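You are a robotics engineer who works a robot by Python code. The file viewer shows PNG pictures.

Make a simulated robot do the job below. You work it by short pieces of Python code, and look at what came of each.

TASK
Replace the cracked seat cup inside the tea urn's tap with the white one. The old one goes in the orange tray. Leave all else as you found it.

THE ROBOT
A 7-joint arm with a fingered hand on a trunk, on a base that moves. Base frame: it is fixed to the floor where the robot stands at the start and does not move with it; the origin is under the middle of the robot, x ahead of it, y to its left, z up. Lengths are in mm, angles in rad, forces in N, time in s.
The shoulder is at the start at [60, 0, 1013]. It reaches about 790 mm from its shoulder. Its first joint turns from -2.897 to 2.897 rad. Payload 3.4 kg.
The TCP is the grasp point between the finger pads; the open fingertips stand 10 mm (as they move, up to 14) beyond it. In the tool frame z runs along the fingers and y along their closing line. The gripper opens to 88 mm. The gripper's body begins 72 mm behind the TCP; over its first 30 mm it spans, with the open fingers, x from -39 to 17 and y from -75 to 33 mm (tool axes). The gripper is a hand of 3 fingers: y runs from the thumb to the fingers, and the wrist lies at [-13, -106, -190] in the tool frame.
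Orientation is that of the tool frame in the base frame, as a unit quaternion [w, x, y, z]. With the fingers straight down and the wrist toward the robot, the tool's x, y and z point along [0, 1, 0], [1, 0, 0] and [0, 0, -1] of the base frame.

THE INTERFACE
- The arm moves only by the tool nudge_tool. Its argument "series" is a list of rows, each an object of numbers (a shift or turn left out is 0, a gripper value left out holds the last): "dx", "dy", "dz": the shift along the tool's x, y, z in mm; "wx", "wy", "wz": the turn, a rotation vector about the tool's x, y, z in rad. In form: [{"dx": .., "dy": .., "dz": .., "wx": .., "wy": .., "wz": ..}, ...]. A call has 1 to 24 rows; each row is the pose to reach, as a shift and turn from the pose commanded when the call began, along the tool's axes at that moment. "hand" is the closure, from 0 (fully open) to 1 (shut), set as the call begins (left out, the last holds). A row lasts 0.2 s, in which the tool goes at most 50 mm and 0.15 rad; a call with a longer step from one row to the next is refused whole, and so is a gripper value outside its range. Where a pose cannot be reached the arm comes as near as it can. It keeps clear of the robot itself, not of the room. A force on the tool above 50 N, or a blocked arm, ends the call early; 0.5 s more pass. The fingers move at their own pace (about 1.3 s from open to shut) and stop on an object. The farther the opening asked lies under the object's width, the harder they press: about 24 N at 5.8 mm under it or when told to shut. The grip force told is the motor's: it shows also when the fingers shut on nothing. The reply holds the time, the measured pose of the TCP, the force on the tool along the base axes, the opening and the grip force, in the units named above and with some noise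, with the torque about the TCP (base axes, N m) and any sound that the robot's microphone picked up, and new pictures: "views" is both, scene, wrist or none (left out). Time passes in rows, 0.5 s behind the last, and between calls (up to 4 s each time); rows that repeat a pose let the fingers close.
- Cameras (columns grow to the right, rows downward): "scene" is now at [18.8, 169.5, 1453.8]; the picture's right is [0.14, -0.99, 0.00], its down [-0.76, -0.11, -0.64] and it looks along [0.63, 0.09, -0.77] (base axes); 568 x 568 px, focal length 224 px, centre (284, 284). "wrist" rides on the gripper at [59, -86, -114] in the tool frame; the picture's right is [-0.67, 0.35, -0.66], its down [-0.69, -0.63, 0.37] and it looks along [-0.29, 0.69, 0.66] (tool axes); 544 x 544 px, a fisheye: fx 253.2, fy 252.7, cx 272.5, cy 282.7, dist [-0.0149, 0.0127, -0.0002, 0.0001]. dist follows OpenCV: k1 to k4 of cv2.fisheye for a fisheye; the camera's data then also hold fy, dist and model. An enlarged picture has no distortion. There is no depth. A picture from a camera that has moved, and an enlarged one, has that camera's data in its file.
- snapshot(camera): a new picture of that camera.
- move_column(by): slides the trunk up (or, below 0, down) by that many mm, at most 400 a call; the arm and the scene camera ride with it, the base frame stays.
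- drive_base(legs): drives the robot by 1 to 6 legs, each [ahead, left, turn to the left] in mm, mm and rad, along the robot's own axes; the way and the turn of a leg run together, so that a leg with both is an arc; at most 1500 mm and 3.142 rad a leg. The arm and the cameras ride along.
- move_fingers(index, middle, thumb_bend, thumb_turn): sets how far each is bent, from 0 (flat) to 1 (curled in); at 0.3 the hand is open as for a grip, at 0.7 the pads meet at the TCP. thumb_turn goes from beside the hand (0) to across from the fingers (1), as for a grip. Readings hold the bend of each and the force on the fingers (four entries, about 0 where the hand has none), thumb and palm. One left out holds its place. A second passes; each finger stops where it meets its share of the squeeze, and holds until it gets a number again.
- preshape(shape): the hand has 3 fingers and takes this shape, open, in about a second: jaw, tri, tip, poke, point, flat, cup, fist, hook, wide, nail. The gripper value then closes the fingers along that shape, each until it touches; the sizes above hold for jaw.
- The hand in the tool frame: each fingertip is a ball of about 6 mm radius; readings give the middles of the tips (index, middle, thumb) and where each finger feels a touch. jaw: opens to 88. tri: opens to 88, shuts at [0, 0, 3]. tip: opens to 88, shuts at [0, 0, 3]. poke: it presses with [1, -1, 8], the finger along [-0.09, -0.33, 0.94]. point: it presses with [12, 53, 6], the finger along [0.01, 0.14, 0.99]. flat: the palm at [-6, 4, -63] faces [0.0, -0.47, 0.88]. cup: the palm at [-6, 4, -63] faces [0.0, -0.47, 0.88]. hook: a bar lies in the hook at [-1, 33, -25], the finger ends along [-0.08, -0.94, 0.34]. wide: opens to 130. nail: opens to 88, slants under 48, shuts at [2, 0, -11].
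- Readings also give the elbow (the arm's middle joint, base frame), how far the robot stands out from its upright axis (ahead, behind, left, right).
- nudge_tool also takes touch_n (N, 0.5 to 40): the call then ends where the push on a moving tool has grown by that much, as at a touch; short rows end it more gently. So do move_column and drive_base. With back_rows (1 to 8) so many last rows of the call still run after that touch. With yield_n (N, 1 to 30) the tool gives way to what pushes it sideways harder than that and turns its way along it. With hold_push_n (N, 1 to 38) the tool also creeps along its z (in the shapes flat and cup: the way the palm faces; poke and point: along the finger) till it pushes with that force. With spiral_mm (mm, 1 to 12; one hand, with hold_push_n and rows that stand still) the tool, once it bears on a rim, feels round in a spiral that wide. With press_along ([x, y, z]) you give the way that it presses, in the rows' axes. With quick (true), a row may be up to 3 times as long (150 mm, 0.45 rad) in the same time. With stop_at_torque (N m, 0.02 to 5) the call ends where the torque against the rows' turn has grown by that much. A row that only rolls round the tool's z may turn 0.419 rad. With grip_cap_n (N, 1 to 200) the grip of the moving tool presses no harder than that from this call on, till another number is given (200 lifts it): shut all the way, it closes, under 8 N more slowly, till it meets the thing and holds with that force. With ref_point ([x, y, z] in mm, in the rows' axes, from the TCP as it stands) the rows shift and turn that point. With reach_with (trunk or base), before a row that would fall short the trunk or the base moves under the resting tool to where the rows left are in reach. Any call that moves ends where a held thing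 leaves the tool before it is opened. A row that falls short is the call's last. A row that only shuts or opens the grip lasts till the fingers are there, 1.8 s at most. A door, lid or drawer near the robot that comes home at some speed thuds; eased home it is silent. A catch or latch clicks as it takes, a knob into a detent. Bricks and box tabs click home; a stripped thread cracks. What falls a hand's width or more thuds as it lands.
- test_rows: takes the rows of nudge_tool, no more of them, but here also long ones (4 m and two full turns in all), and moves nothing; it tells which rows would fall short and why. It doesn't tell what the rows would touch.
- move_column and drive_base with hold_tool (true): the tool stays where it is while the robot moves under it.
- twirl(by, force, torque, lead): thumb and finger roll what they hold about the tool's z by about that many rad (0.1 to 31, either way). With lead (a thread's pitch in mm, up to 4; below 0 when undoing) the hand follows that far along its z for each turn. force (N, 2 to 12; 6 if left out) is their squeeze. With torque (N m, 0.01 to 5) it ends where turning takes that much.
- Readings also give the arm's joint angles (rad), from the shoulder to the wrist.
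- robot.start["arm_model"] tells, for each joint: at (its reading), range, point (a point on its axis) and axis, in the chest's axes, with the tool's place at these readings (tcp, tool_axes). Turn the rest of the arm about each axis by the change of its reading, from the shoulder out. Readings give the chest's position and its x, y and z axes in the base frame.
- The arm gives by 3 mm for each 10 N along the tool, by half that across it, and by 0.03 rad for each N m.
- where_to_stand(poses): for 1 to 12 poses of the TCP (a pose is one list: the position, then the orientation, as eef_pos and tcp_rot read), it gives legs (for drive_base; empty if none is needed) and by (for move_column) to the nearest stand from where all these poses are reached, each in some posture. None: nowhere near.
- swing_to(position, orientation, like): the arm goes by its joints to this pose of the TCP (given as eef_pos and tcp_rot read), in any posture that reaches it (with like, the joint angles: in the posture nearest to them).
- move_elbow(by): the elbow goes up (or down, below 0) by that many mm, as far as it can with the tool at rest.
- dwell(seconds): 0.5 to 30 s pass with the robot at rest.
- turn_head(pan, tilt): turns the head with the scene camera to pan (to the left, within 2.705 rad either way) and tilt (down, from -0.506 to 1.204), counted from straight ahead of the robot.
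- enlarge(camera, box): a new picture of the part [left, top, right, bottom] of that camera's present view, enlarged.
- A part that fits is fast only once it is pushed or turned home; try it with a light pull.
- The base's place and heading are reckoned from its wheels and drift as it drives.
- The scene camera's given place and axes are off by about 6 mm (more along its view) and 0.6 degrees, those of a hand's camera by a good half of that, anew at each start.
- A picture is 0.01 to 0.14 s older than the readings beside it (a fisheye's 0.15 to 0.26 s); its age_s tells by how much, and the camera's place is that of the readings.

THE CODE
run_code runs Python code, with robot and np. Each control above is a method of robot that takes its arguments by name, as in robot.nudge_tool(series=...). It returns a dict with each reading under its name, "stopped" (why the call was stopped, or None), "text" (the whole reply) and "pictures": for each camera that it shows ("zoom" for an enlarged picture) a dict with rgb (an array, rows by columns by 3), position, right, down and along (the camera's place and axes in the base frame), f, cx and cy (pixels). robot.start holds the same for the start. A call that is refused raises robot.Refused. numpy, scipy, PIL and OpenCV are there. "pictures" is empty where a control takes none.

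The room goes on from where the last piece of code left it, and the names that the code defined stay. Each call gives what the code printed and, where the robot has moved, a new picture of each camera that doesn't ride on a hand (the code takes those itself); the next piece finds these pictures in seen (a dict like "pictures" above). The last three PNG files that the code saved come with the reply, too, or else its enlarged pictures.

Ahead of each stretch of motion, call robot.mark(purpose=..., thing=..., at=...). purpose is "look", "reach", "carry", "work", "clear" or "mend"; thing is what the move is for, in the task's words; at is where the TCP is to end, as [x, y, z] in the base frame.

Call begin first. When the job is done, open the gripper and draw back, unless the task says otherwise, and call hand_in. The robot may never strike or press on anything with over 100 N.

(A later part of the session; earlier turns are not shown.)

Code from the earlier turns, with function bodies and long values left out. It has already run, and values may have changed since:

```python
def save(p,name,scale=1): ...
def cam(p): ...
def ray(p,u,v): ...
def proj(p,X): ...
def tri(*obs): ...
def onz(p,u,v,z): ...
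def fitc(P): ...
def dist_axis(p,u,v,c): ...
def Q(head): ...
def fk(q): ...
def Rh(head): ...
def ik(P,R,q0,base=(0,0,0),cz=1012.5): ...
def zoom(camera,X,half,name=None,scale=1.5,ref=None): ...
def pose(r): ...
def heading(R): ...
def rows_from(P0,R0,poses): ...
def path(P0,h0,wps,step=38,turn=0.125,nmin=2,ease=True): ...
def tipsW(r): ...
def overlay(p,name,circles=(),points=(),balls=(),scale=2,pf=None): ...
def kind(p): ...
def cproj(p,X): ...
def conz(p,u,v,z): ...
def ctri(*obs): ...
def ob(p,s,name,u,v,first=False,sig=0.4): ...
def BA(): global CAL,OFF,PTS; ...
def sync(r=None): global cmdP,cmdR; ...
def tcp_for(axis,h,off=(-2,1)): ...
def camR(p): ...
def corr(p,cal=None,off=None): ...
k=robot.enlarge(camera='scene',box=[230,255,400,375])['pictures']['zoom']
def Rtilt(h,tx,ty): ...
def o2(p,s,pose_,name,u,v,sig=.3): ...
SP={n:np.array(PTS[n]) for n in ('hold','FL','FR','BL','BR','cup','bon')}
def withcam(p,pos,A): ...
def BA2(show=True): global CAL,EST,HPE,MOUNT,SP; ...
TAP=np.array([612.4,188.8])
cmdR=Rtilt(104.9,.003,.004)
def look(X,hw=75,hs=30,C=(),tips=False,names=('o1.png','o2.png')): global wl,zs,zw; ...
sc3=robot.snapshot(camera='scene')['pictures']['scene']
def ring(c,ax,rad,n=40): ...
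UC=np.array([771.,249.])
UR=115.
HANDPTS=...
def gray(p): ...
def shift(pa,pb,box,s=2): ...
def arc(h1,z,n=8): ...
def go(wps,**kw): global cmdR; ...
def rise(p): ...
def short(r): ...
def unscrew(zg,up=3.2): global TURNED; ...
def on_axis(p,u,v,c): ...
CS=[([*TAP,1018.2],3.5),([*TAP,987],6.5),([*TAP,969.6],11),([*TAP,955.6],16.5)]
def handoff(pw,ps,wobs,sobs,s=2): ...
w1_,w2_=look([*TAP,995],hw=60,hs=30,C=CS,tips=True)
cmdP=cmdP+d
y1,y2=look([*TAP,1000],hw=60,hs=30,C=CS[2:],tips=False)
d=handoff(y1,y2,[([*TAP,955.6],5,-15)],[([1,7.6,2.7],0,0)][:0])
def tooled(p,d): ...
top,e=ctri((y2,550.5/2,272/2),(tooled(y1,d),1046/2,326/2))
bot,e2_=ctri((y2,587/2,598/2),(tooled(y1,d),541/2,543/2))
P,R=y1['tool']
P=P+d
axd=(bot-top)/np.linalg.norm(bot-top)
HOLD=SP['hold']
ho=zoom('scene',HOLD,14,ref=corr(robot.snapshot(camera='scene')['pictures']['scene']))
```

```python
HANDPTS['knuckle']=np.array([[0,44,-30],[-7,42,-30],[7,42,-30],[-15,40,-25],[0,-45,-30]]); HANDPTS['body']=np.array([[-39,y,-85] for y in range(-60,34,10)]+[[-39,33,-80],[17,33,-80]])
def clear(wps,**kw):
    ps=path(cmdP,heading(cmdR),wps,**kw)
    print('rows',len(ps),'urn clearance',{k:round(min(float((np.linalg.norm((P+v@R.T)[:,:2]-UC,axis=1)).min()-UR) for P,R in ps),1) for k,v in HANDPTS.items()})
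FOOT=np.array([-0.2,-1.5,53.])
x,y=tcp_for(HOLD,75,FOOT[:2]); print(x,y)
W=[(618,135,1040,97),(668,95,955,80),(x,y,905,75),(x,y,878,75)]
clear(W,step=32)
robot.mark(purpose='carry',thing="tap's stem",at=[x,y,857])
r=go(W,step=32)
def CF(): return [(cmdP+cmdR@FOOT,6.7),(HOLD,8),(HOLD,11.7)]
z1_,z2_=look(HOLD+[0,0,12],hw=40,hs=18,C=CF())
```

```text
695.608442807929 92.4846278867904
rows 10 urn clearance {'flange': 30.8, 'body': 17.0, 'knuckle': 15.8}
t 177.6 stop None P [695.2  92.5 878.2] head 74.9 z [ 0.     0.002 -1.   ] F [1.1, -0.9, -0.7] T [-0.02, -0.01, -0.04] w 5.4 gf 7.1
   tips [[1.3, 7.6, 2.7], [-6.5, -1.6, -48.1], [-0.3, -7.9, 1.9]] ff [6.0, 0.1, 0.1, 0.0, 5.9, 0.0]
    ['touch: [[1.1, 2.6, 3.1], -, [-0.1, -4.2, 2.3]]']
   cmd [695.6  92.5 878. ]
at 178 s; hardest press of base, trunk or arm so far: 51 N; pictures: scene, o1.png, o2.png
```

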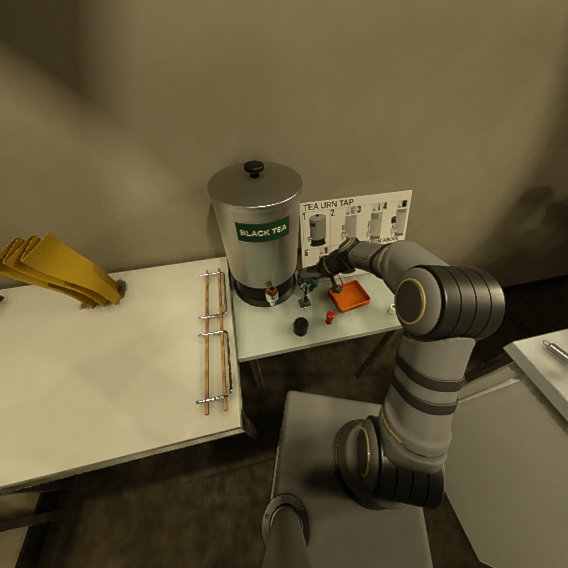

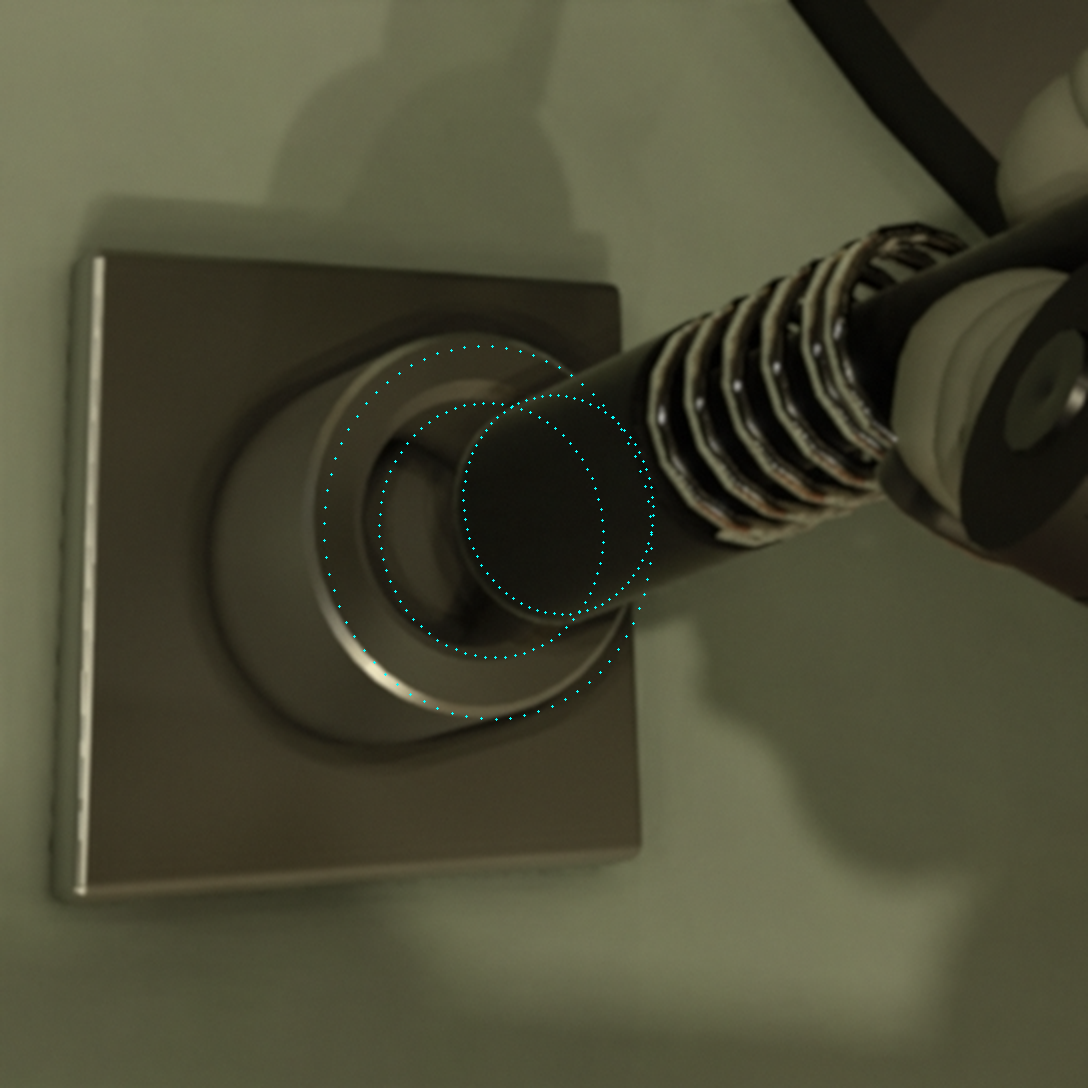

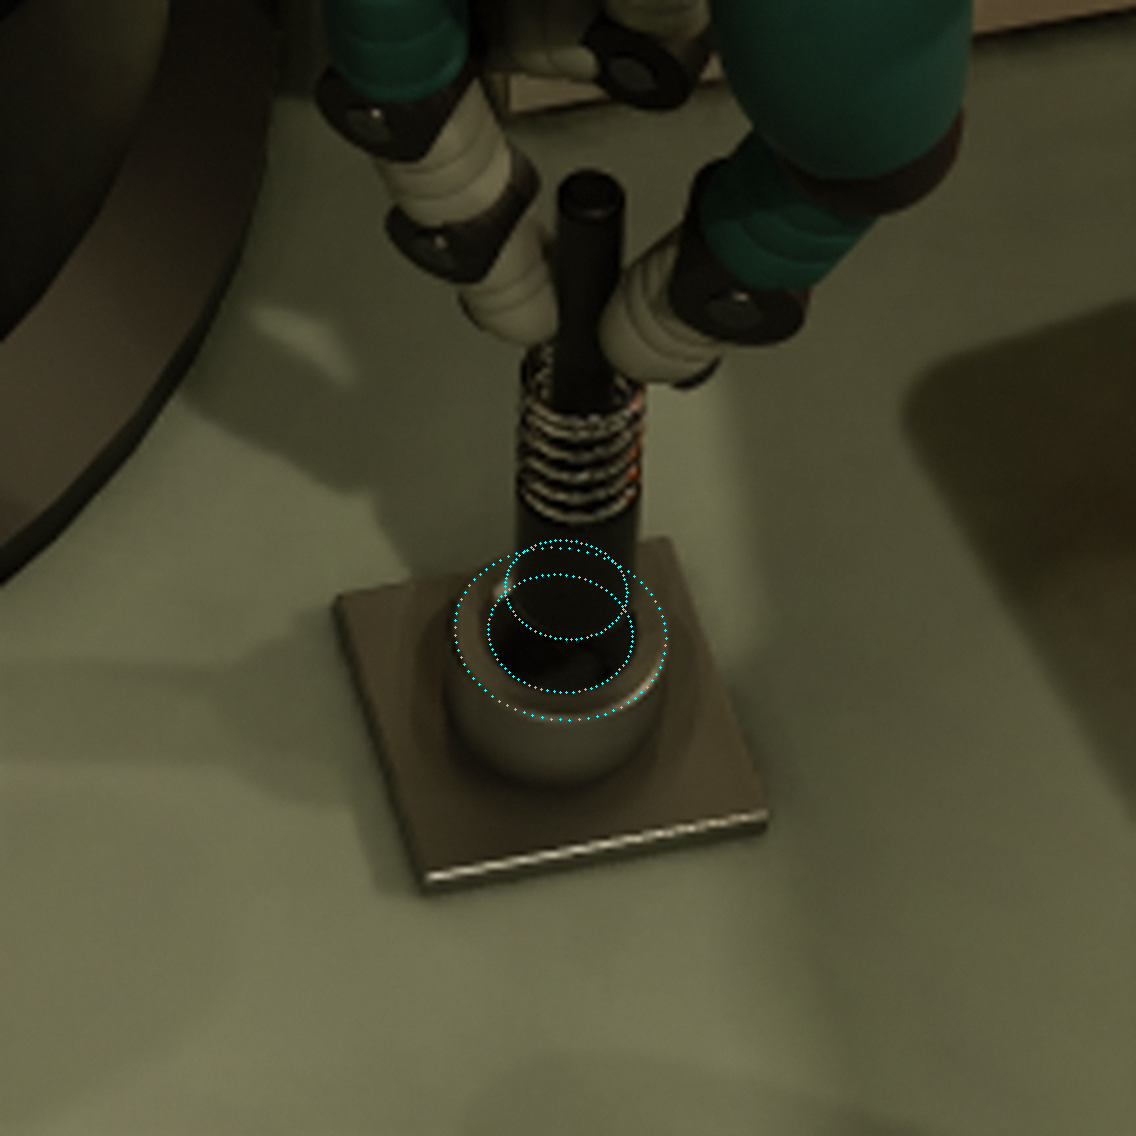

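```python
x,y=cmdP[:2]+[0,0.9]
r=go([(x,y,874,75),(x,y,851,75)],step=2.5,ease=False,touch_n=2.5)
z3_,z4_=look(HOLD+[0,0,20],hw=50,hs=18,C=CF()[1:])
```

```text
t 180.4 stop stopped in row 11: the force on the tool changed by as much as was asked; the commanded pose now lies on the row's line, as far along as the tool got P [693.7  92.7 858. ] head 74.8 z [ 0.     0.002 -1.   ] F [0.3, 0.6, 1.5] T [-0.01, -0.02, 0.0] w 5.6 gf 6.9
   tips [[1.3, 7.6, 2.7], [-6.5, -1.6, -48.1], [-0.3, -7.9, 1.9]] ff [6.1, 0.1, 0.1, 0.0, 6.4, 0.0]
    ['touch: [[1.2, 3.1, 2.2], -, [0.1, -4.5, 2.1]]', "stopped in row 11: the force on the tool changed by as much as was asked; the commanded pose now lies on the row's line, as far along as the tool got"]
   cmd [695.6  93.4 858. ]
at 180 s; hardest press of base, trunk or arm so far: 51 N; pictures: scene, o1.png, o2.png
```

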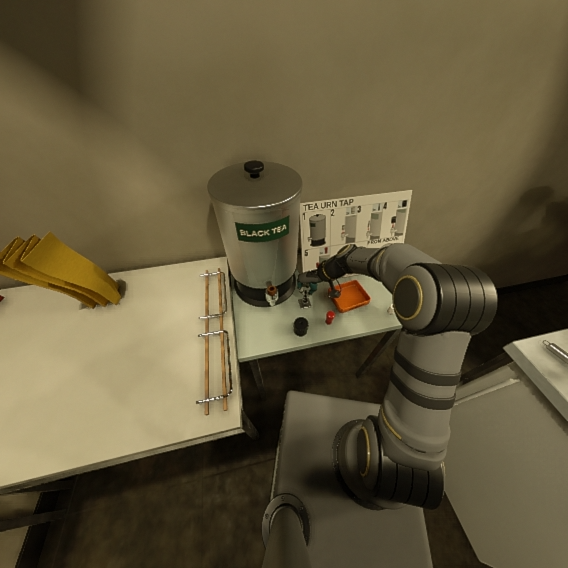

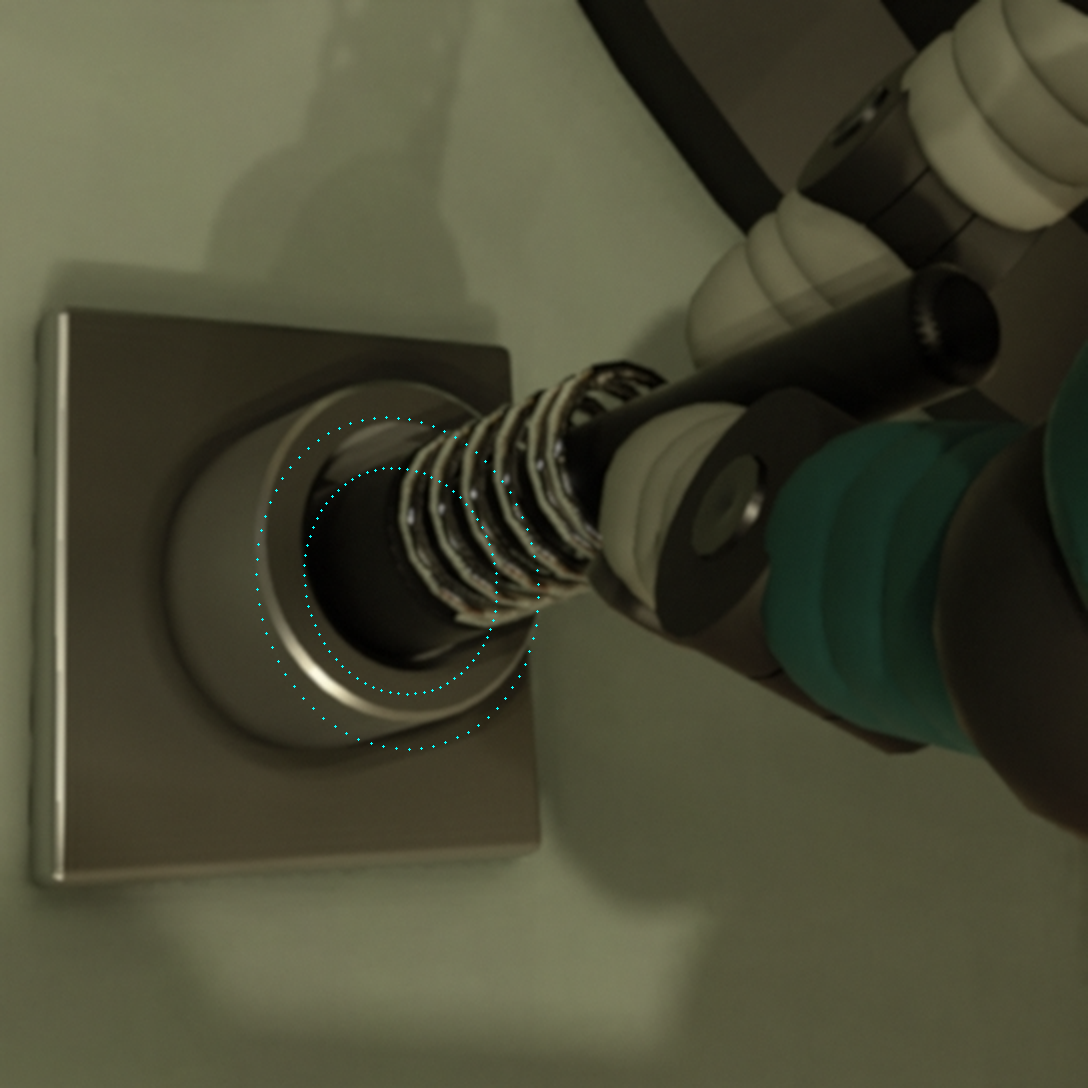

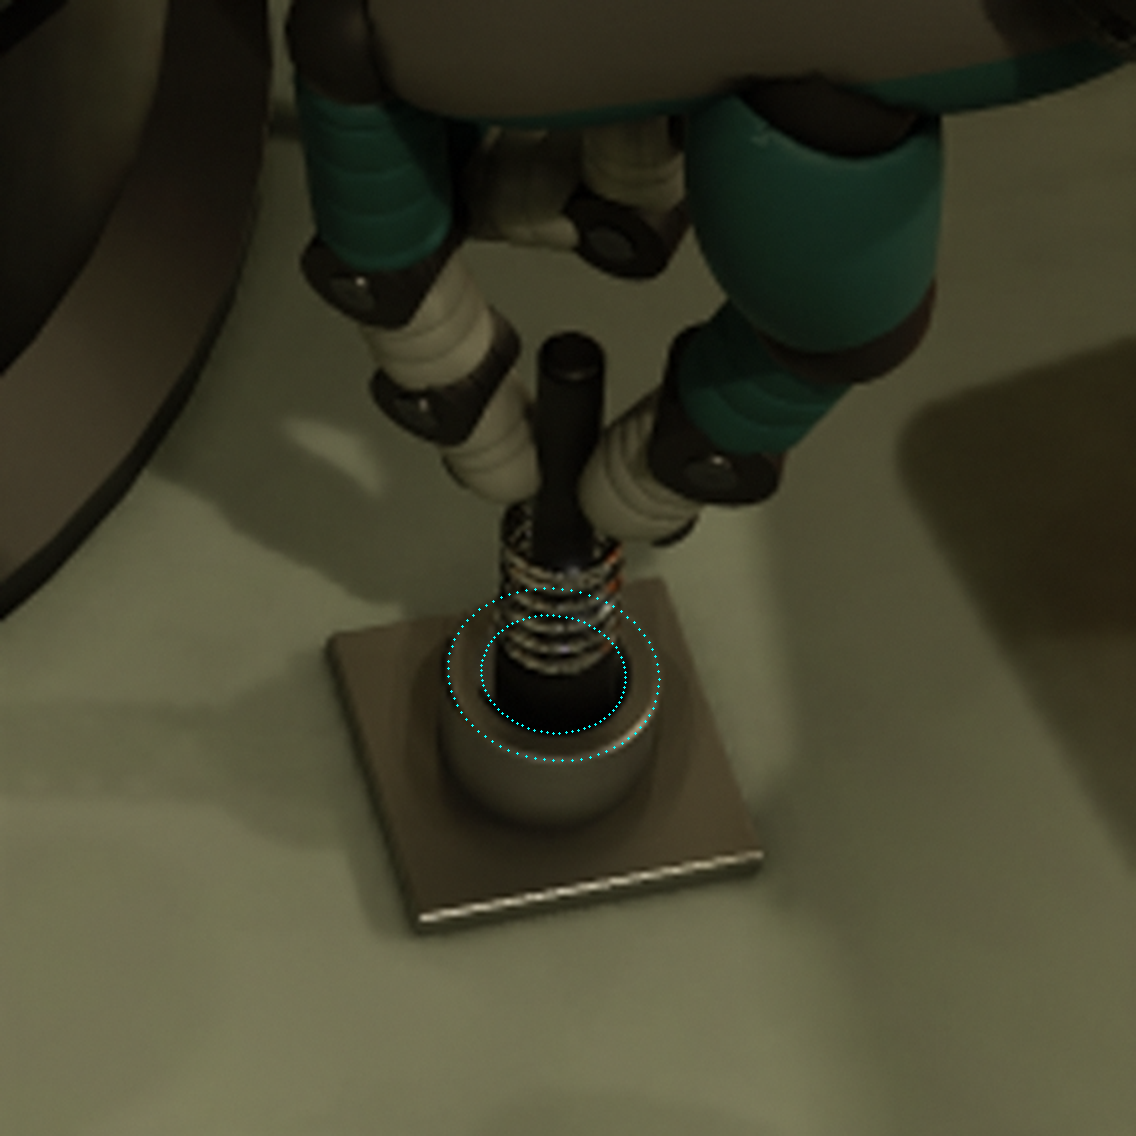

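```python
STEM_CMD=cmdP.copy()
x,y=cmdP[:2]
robot.mark(purpose='clear',thing="tap's stem",at=[x,y,900])
r=go([(x,y,900,75)],step=25,pre=2,hand=0.55)
W=[(668,98,965,82),(622,150,1003,100),(*TAP,998,105),(*TAP,980,105),(*TAP,966.5,105)]
clear(W,step=26)
robot.mark(purpose='reach',thing="cracked seat cup",at=[*TAP,966.5])
r=go(W,step=26)
CC=[([*TAP,969.6],11.5),([*TAP,969.6],7.5),([*TAP,955.6],16.5)]
aa1,aa2=look([*TAP,960],hw=60,hs=25,C=CC,tips=True)
aa3=zoom('scene',HOLD+[0,0,25],20,'o3.png',ref=corr(sc3))
```

```text
t 183.3 stop None P [694.9  93.2 898.7] head 74.8 z [ 0.     0.002 -1.   ] F [-0.3, -0.6, 0.7] T [-0.02, 0.0, 0.01] w 39.8 gf 0.0
   tips [[0.8, 25.4, 3.8], [-6.4, -2.7, -40.4], [0.4, -26.0, 1.9]] ff [0.1, 0.0, 0.1, 0.0, 0.0, 0.1]
   cmd [695.6  93.4 900. ]
rows 11 urn clearance {'flange': 21.0, 'body': 14.8, 'knuckle': 16.4}
t 186.1 stop None P [611.  187.3 964.4] head 105.1 z [ 0.    -0.002 -1.   ] F [0.5, -0.2, 0.4] T [0.03, -0.01, 0.02] w 39.8 gf 0.2
   tips [[0.8, 25.4, 3.8], [-6.4, -2.7, -40.4], [0.4, -26.0, 1.9]] ff [0.0, 0.0, 0.0, 0.0, 0.1, 0.0]
   cmd [612.4 188.8 966.5]
at 186 s; hardest press of base, trunk or arm so far: 51 N; pictures: scene, o1.png, o2.png, o3.png
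```

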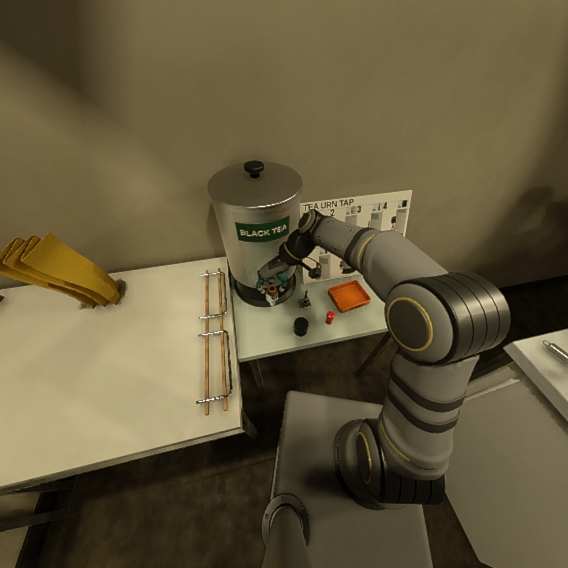

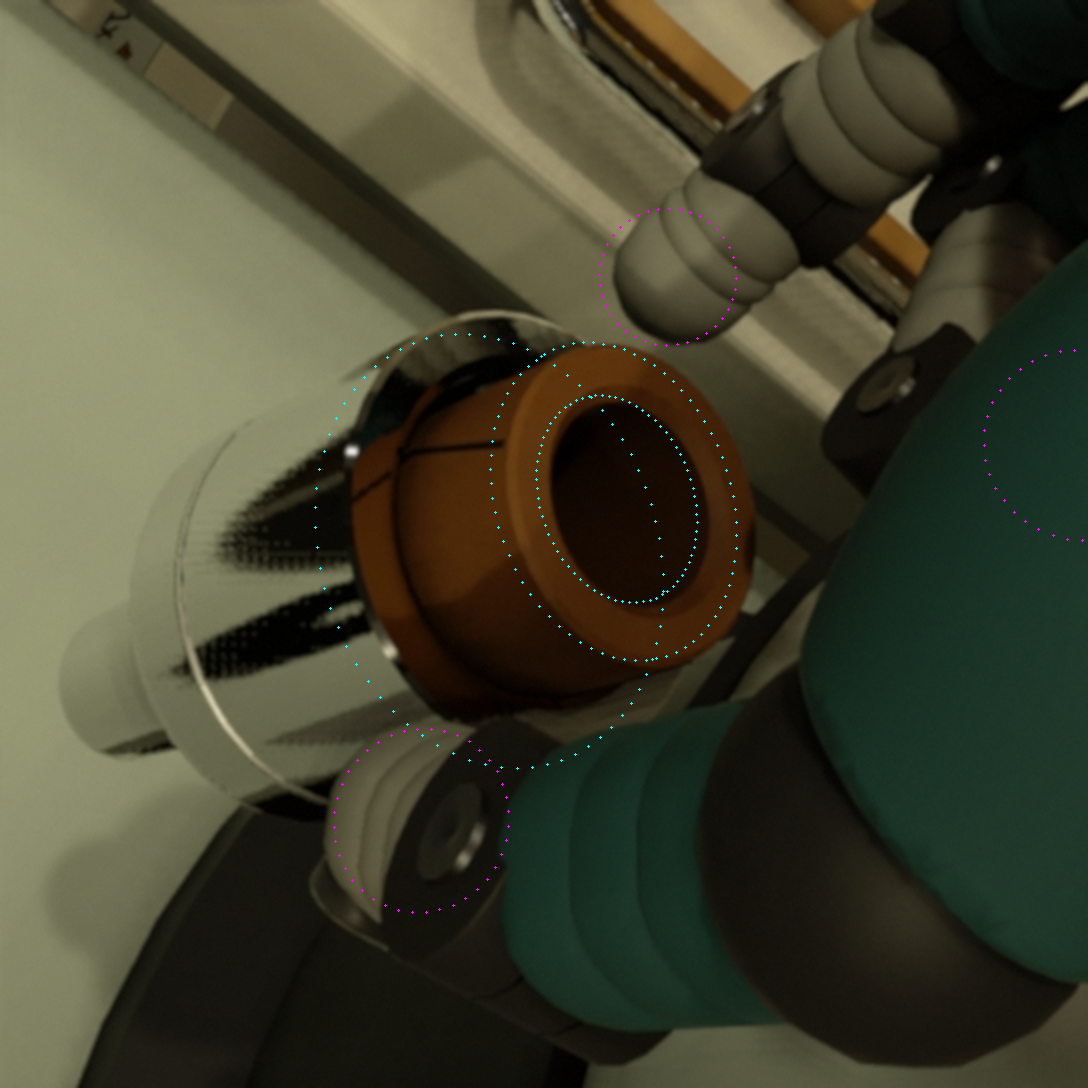

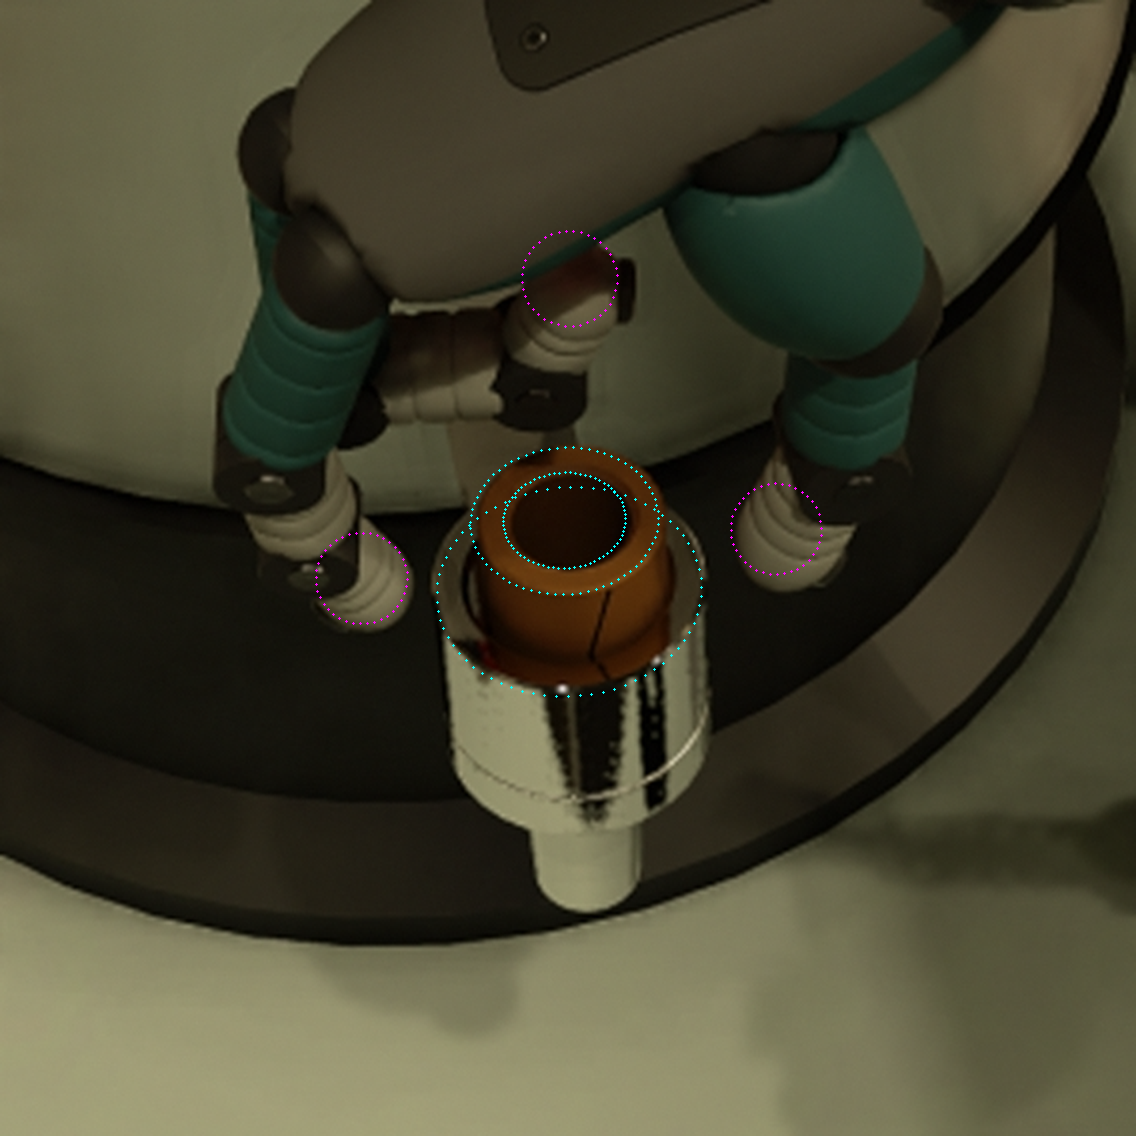

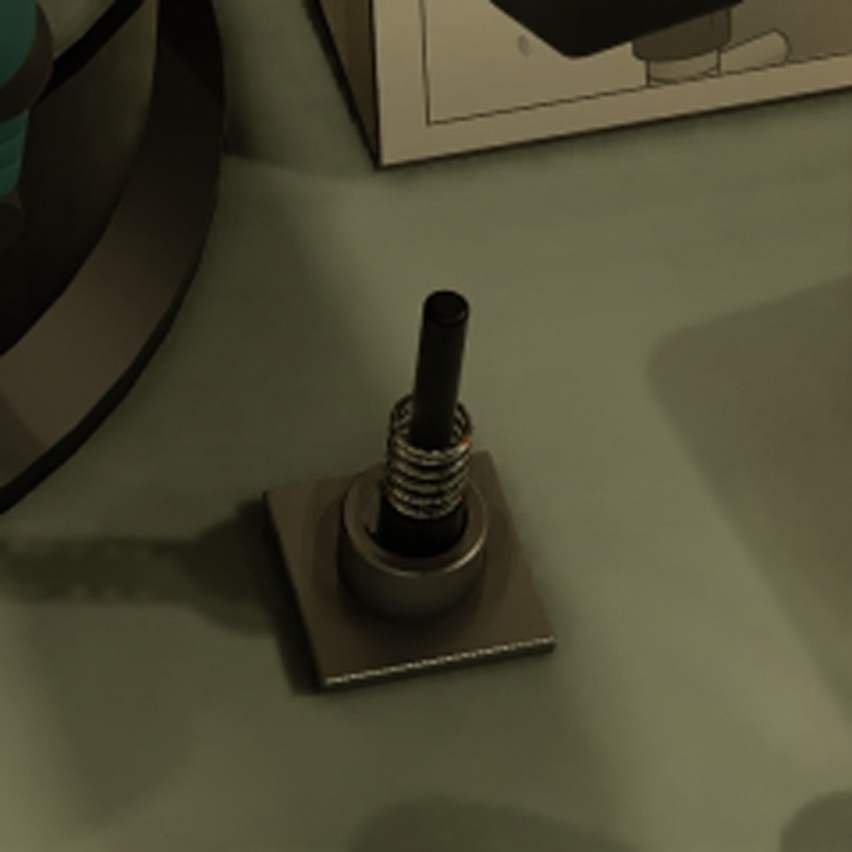

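```python
d=handoff(aa1,aa2,[([TAP[0],TAP[1]-0.6,969.6],13,-2),([*TAP,956.8],22,-17)],[([0,25,3],4,8),([0,-26,2],8,12)])
cmdP=cmdP+d
r=go([(TAP[0],TAP[1]-0.4,967,105)],nmin=1,ease=False,hold=5,hand=1.0,grip_cap_n=9)
CUP_CMD=cmdP.copy()
bb1,bb2=look([*TAP,960],hw=60,hs=25,C=CC,names=('o3.png','o4.png'))
robot.mark(purpose='carry',thing="cracked seat cup",at=[738,-58,836])
r=go([(TAP[0],TAP[1]-0.4,1005,105)],step=4.5,ease=False,touch_n=6)
cc1,cc2=look([*TAP,975],hw=60,hs=25,C=CC[2:])
```

```text
true-cmd [-0.14 -0.72 -1.48] res [ 0.49 -0.53 -0.28  0.64  0.29  0.12 -0.29 -0.37]
t 187.9 stop None P [612.5 188.8 966.5] head 104.9 z [ 0.002  0.    -1.   ] F [-0.4, 3.2, 2.2] T [0.03, 0.0, -0.01] w 16.7 gf 9.0
   tips [[-0.3, 14.6, 3.7], [-6.7, -2.6, -44.3], [-0.8, -15.0, 3.0]] ff [11.4, 0.0, 0.0, 0.0, 8.5, 0.0]
    ['mean force: [-0.24, 1.45, 1.45]', 'touch: [[0.9, 12.9, 6.0], -, [0.2, -12.3, 4.0]]']
   cmd [612.4 188.4 967. ]
t 190.3 stop None P [ 614.   188.3 1004.4] head 104.9 z [ 0.    -0.002 -1.   ] F [-0.9, -1.1, -0.3] T [0.0, 0.02, -0.02] w 16.4 gf 9.0
   tips [[-0.3, 13.5, 2.7], [-6.9, -2.0, -49.1], [0.2, -16.6, 2.0]] ff [8.5, 0.1, 0.1, 0.0, 8.4, 0.1]
    ['touch: [[-0.4, 9.9, 3.0], -, [0.3, -13.2, 2.0]]']
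   cmd [ 612.4  188.4 1005. ]
at 190 s; hardest press of base, trunk or arm so far: 51 N; pictures: scene, o4.png, o1.png, o2.png
```

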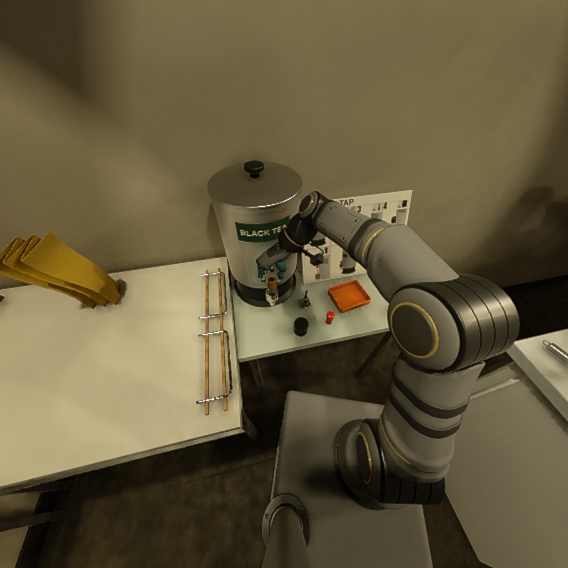

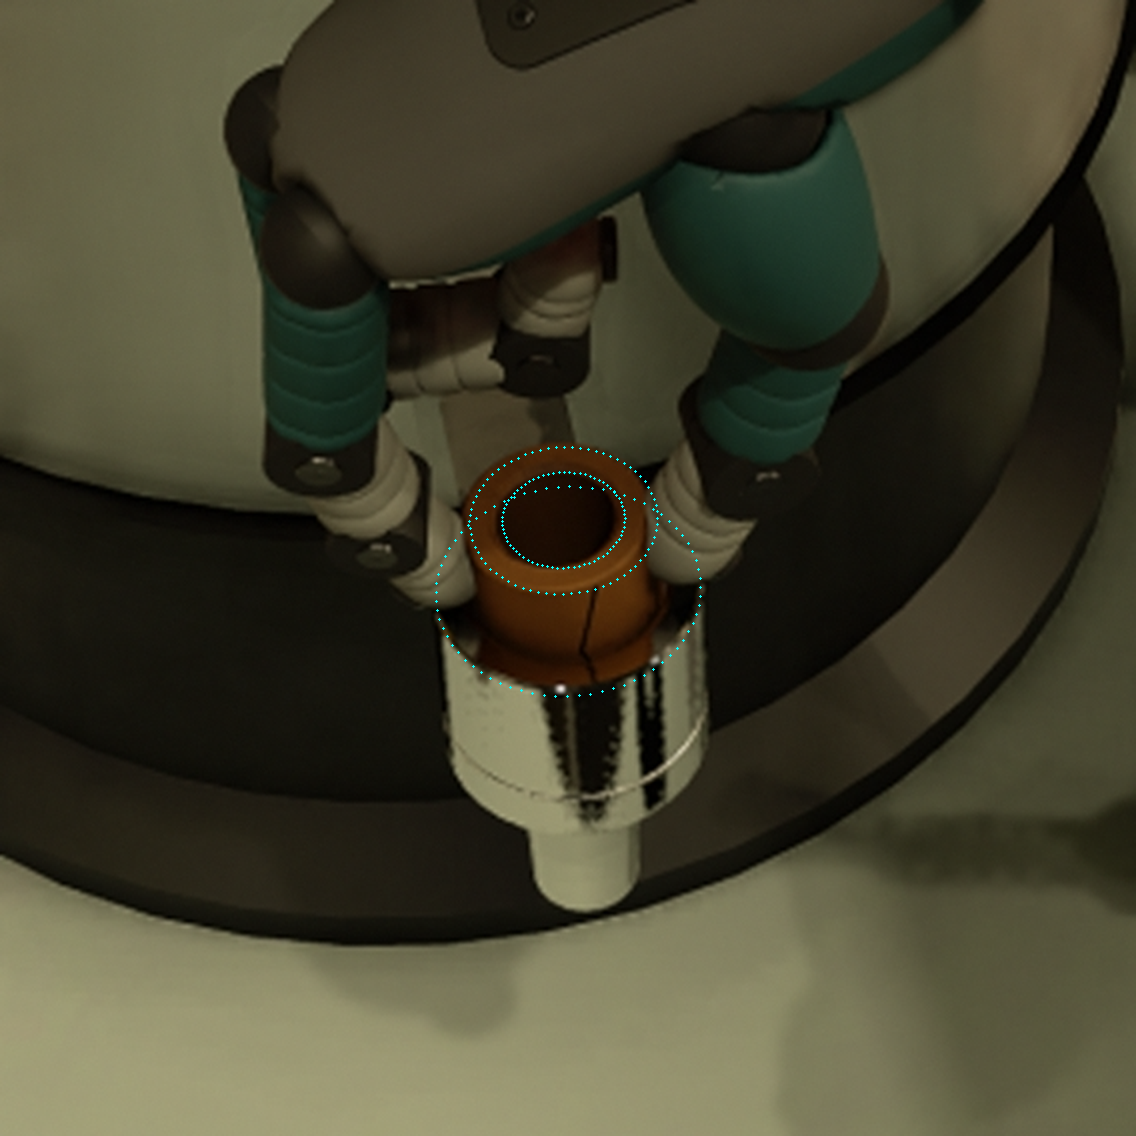

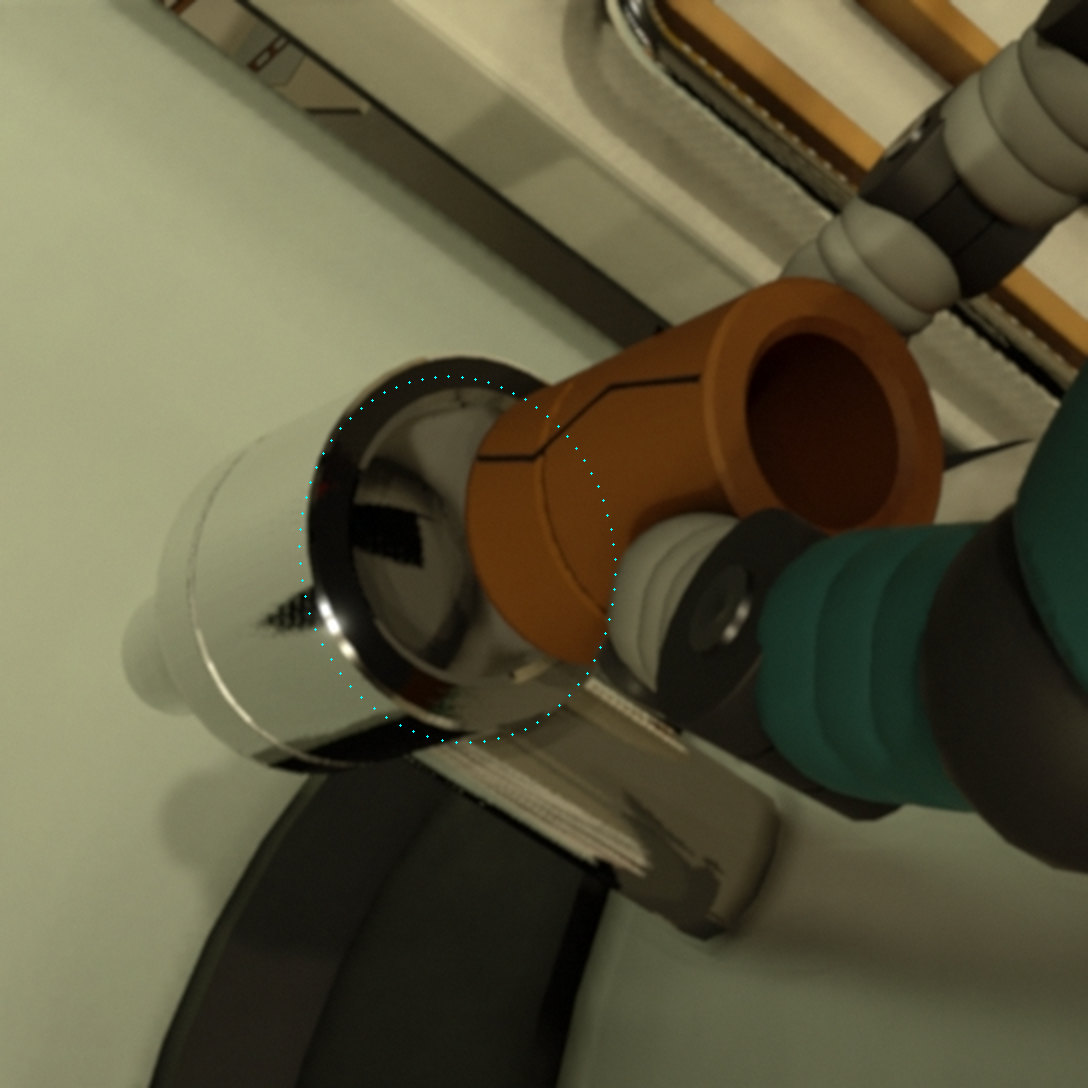

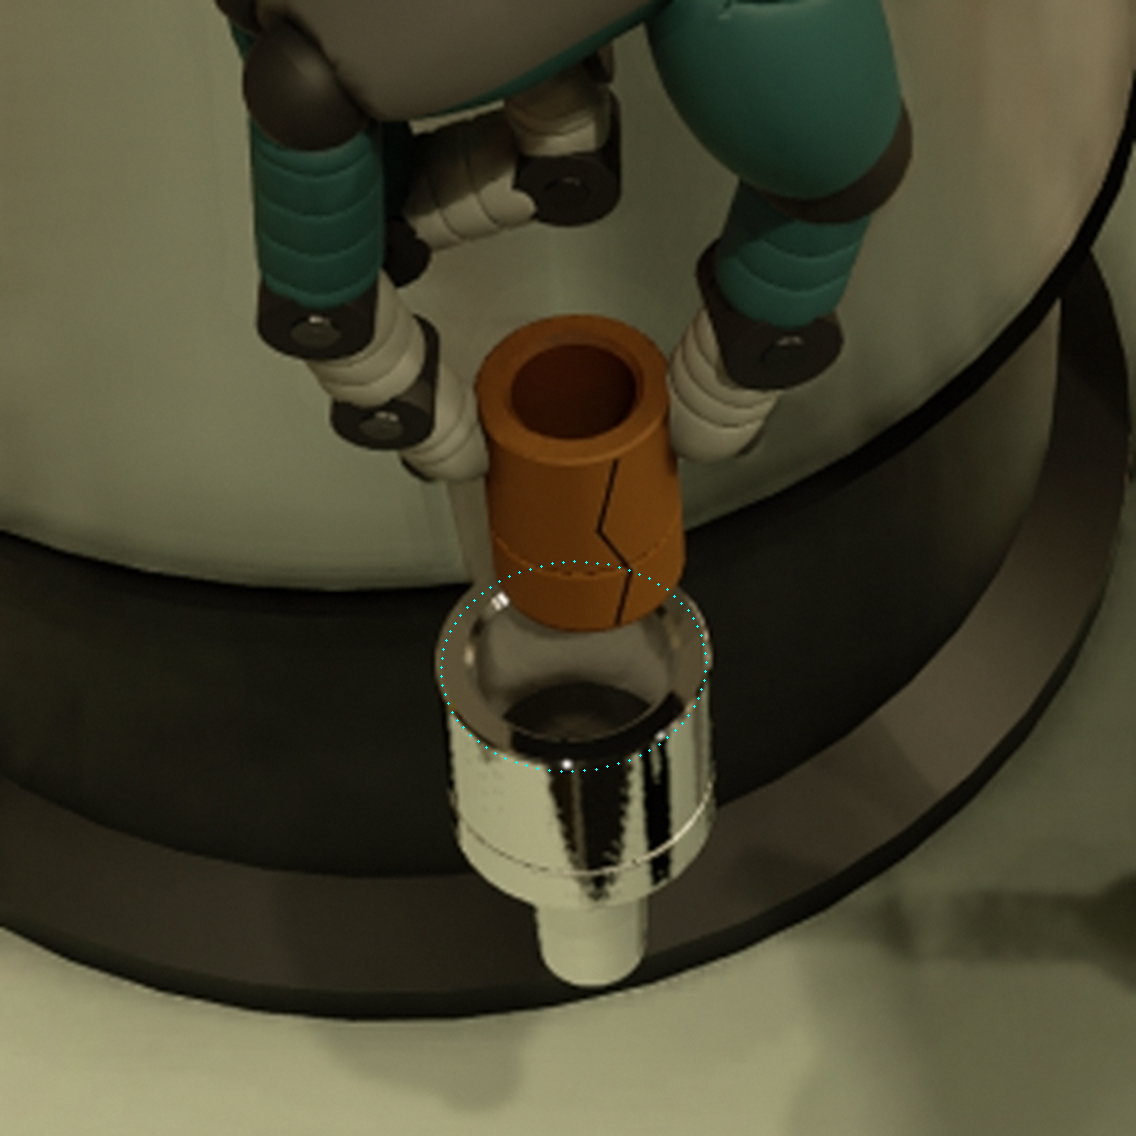

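```python
TR=np.array([conz(k,u/2,v/2,828) for u,v in [(658,392),(838,332),(943,460),(750,530)]]); print(TR,TR.mean(0))
tx,ty=TR.mean(0)[:2]
W=[(630,120,1003,97),(705,0,950,72),(tx,ty,885,60),(tx,ty,846,60)]
clear(W,step=36); go(W,step=36,test=True)
robot.mark(purpose='carry',thing="cracked seat cup",at=[tx,ty,835])
r=go(W,step=36)
r=go([(tx,ty,826,60)],step=2.5,ease=False,touch_n=2.5)
dd1,dd2=look([tx,ty,815],hw=110,hs=30)
```

```text
[[ 752.7   13.   828. ]
 [ 810.4  -85.1  828. ]
 [ 729.1 -134.2  828. ]
 [ 670.6  -34.5  828. ]] [740.7 -60.2 828. ]
rows 12 urn clearance {'flange': 30.5, 'body': 15.2, 'knuckle': 39.2}
12 every row is in reach
fingertips at the last pose, as now bent (base frame): [[747.0, -49.0, 843.0], [746.0, -66.0, 896.0], [732.0, -75.0, 844.0]]
t 193.3 stop None P [740.7 -59.5 846.5] head 60.2 z [ 0.  0. -1.] F [0.1, 0.4, -0.3] T [0.01, 0.0, 0.02] w 16.0 gf 9.3
   tips [[-0.1, 13.1, 4.1], [-6.9, -2.0, -49.1], [0.9, -16.6, 2.3]] ff [8.7, 0.0, 0.1, 0.0, 8.7, 0.0]
    ['touch: [[-0.8, 9.8, 3.9], -, [1.3, -13.2, 3.3]]']
   cmd [740.7 -60.2 846. ]
t 195.3 stop stopped in row 8: the force on the tool changed by as much as was asked; the commanded pose now lies on the row's line, as far along as the tool got P [741.2 -59.4 836.4] head 60.1 z [ 0.004 -0.001 -1.   ] F [-0.2, 0.3, 1.2] T [0.0, 0.03, 0.0] w 16.0 gf 9.0
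   tips [[-0.1, 13.1, 4.1], [-6.9, -2.0, -49.1], [0.9, -16.6, 2.3]] ff [9.0, 0.1, 0.0, 0.1, 9.0, 0.0]
    ['touch: [[-0.2, 9.8, 3.1], -, [0.9, -13.4, 3.1]]', "stopped in row 8: the force on the tool changed by as much as was asked; the commanded pose now lies on the row's line, as far along as the tool got"]
   cmd [740.7 -60.2 836.4]
at 195 s; hardest press of base, trunk or arm so far: 51 N; pictures: scene, o1.png, o2.png
```

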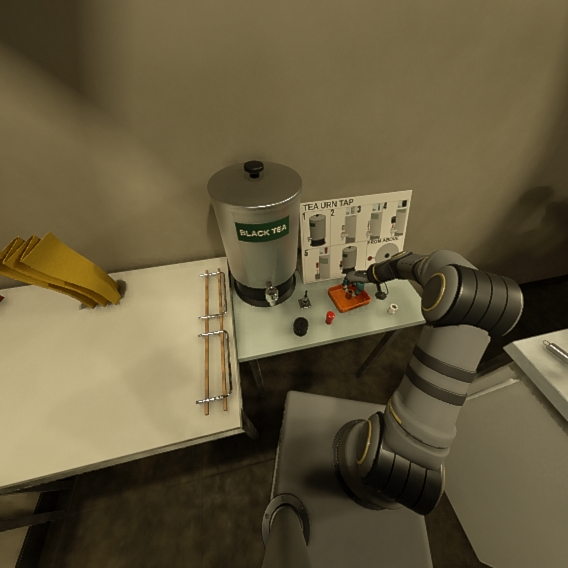

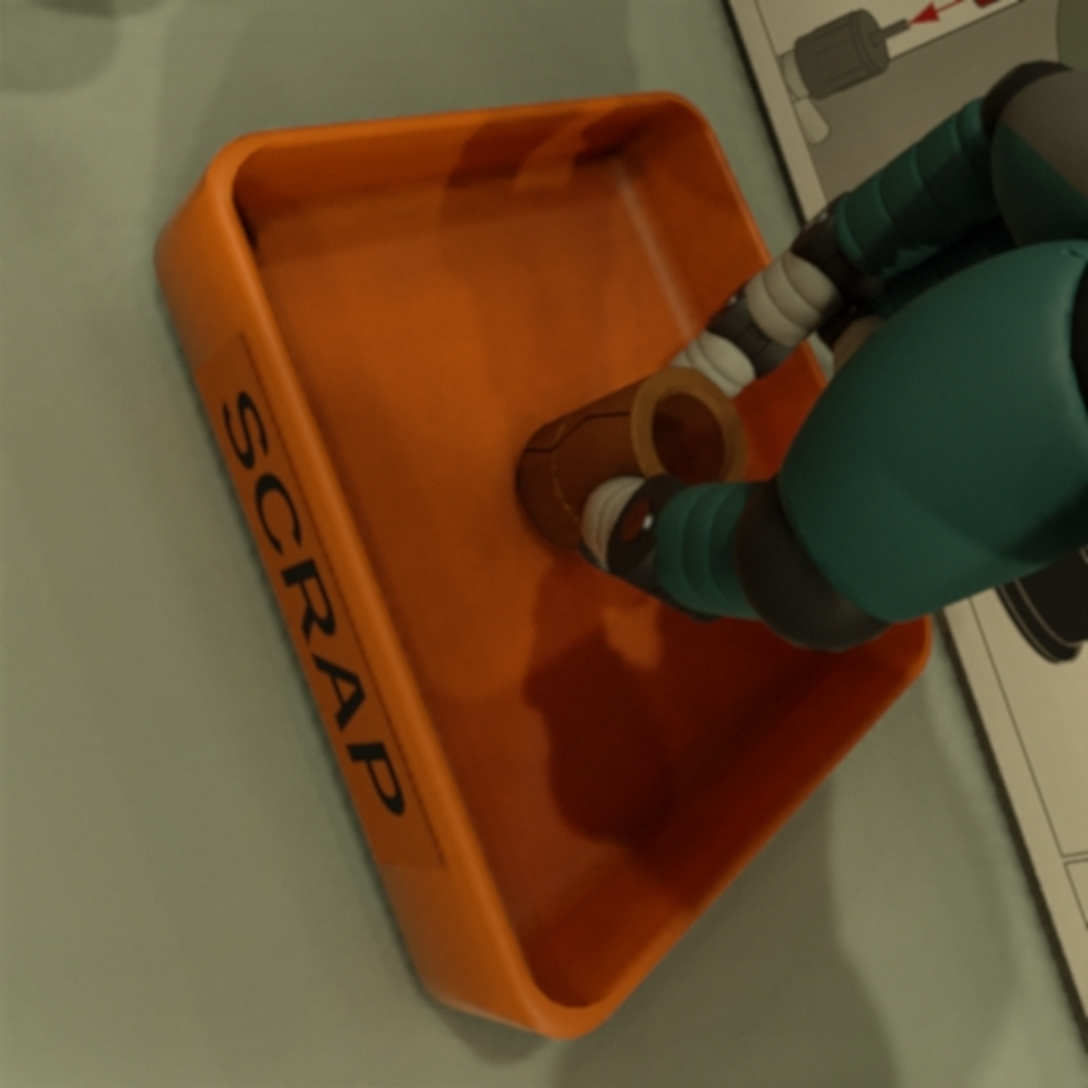

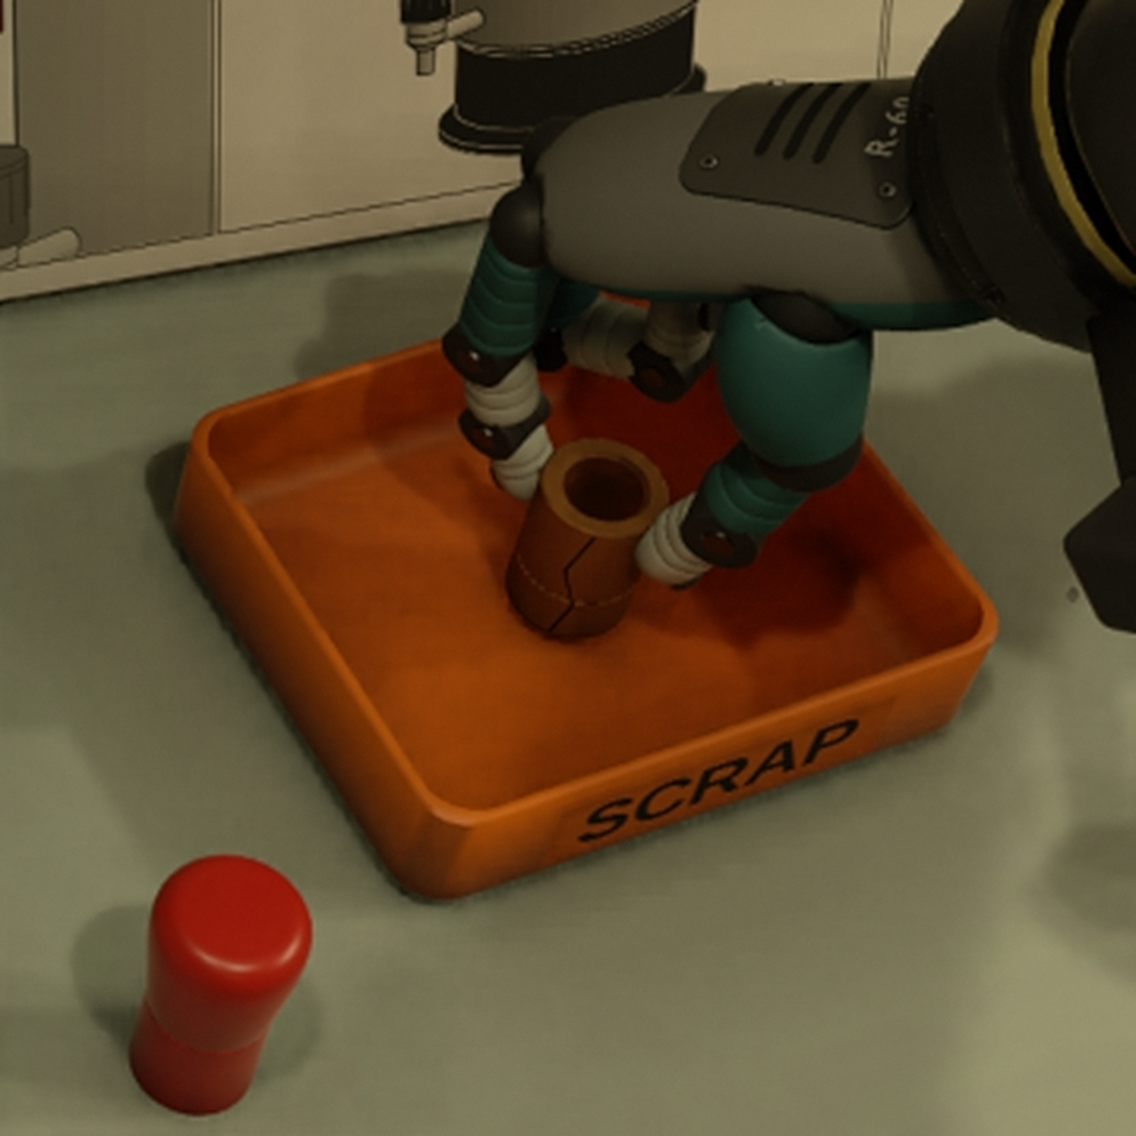

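```python
WC=SP['cup']; x,y=tcp_for(WC,55,(0,-1))
robot.mark(purpose='clear',thing="cracked seat cup",at=[tx,ty,868])
r=go([(tx,ty,868,60)],step=25,pre=2,hand=0.52)
W=[(725,-115,885,58),(x+2,y+8,875,55),(x,y,850,55),(x,y,833.5,55)]
go(W,step=26,test=True)
robot.mark(purpose='reach',thing="white seat cup",at=[x,y,833.5])
r=go(W,step=26)
CW=[(WC,11.6),(WC,7.5),([*WC[:2],801],11.6)]
ee1,ee2=look(WC-[0,0,8],hw=60,hs=22,C=CW,tips=True)
```

```text
t 197.8 stop None P [740.8 -59.7 866.7] head 60.1 z [ 0.002  0.001 -1.   ] F [-0.4, -0.8, 0.6] T [0.02, 0.01, 0.03] w 41.8 gf 0.0
   tips [[-0.3, 26.7, 3.7], [-8.2, -3.0, -40.2], [-0.2, -27.8, 3.9]] ff [0.0, 0.0, 0.1, 0.1, 0.0, 0.1]
   cmd [740.7 -60.2 868. ]
9 every row is in reach
fingertips at the last pose, as now bent (base frame): [[717.0, -182.0, 829.0], [707.0, -211.0, 873.0], [686.0, -227.0, 830.0]]
t 200.3 stop None P [ 702.8 -205.   833.1] head 55.0 z [-0.003 -0.003 -1.   ] F [-0.6, 0.0, -0.2] T [0.0, 0.02, 0.0] w 41.8 gf 0.0
   tips [[-0.3, 26.7, 3.7], [-8.2, -3.0, -40.2], [-0.2, -27.8, 3.9]] ff [0.1, 0.0, 0.1, 0.0, 0.0, 0.0]
   cmd [ 702.4 -203.9  833.5]
at 200 s; hardest press of base, trunk or arm so far: 51 N; pictures: scene, o1.png, o2.png
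```

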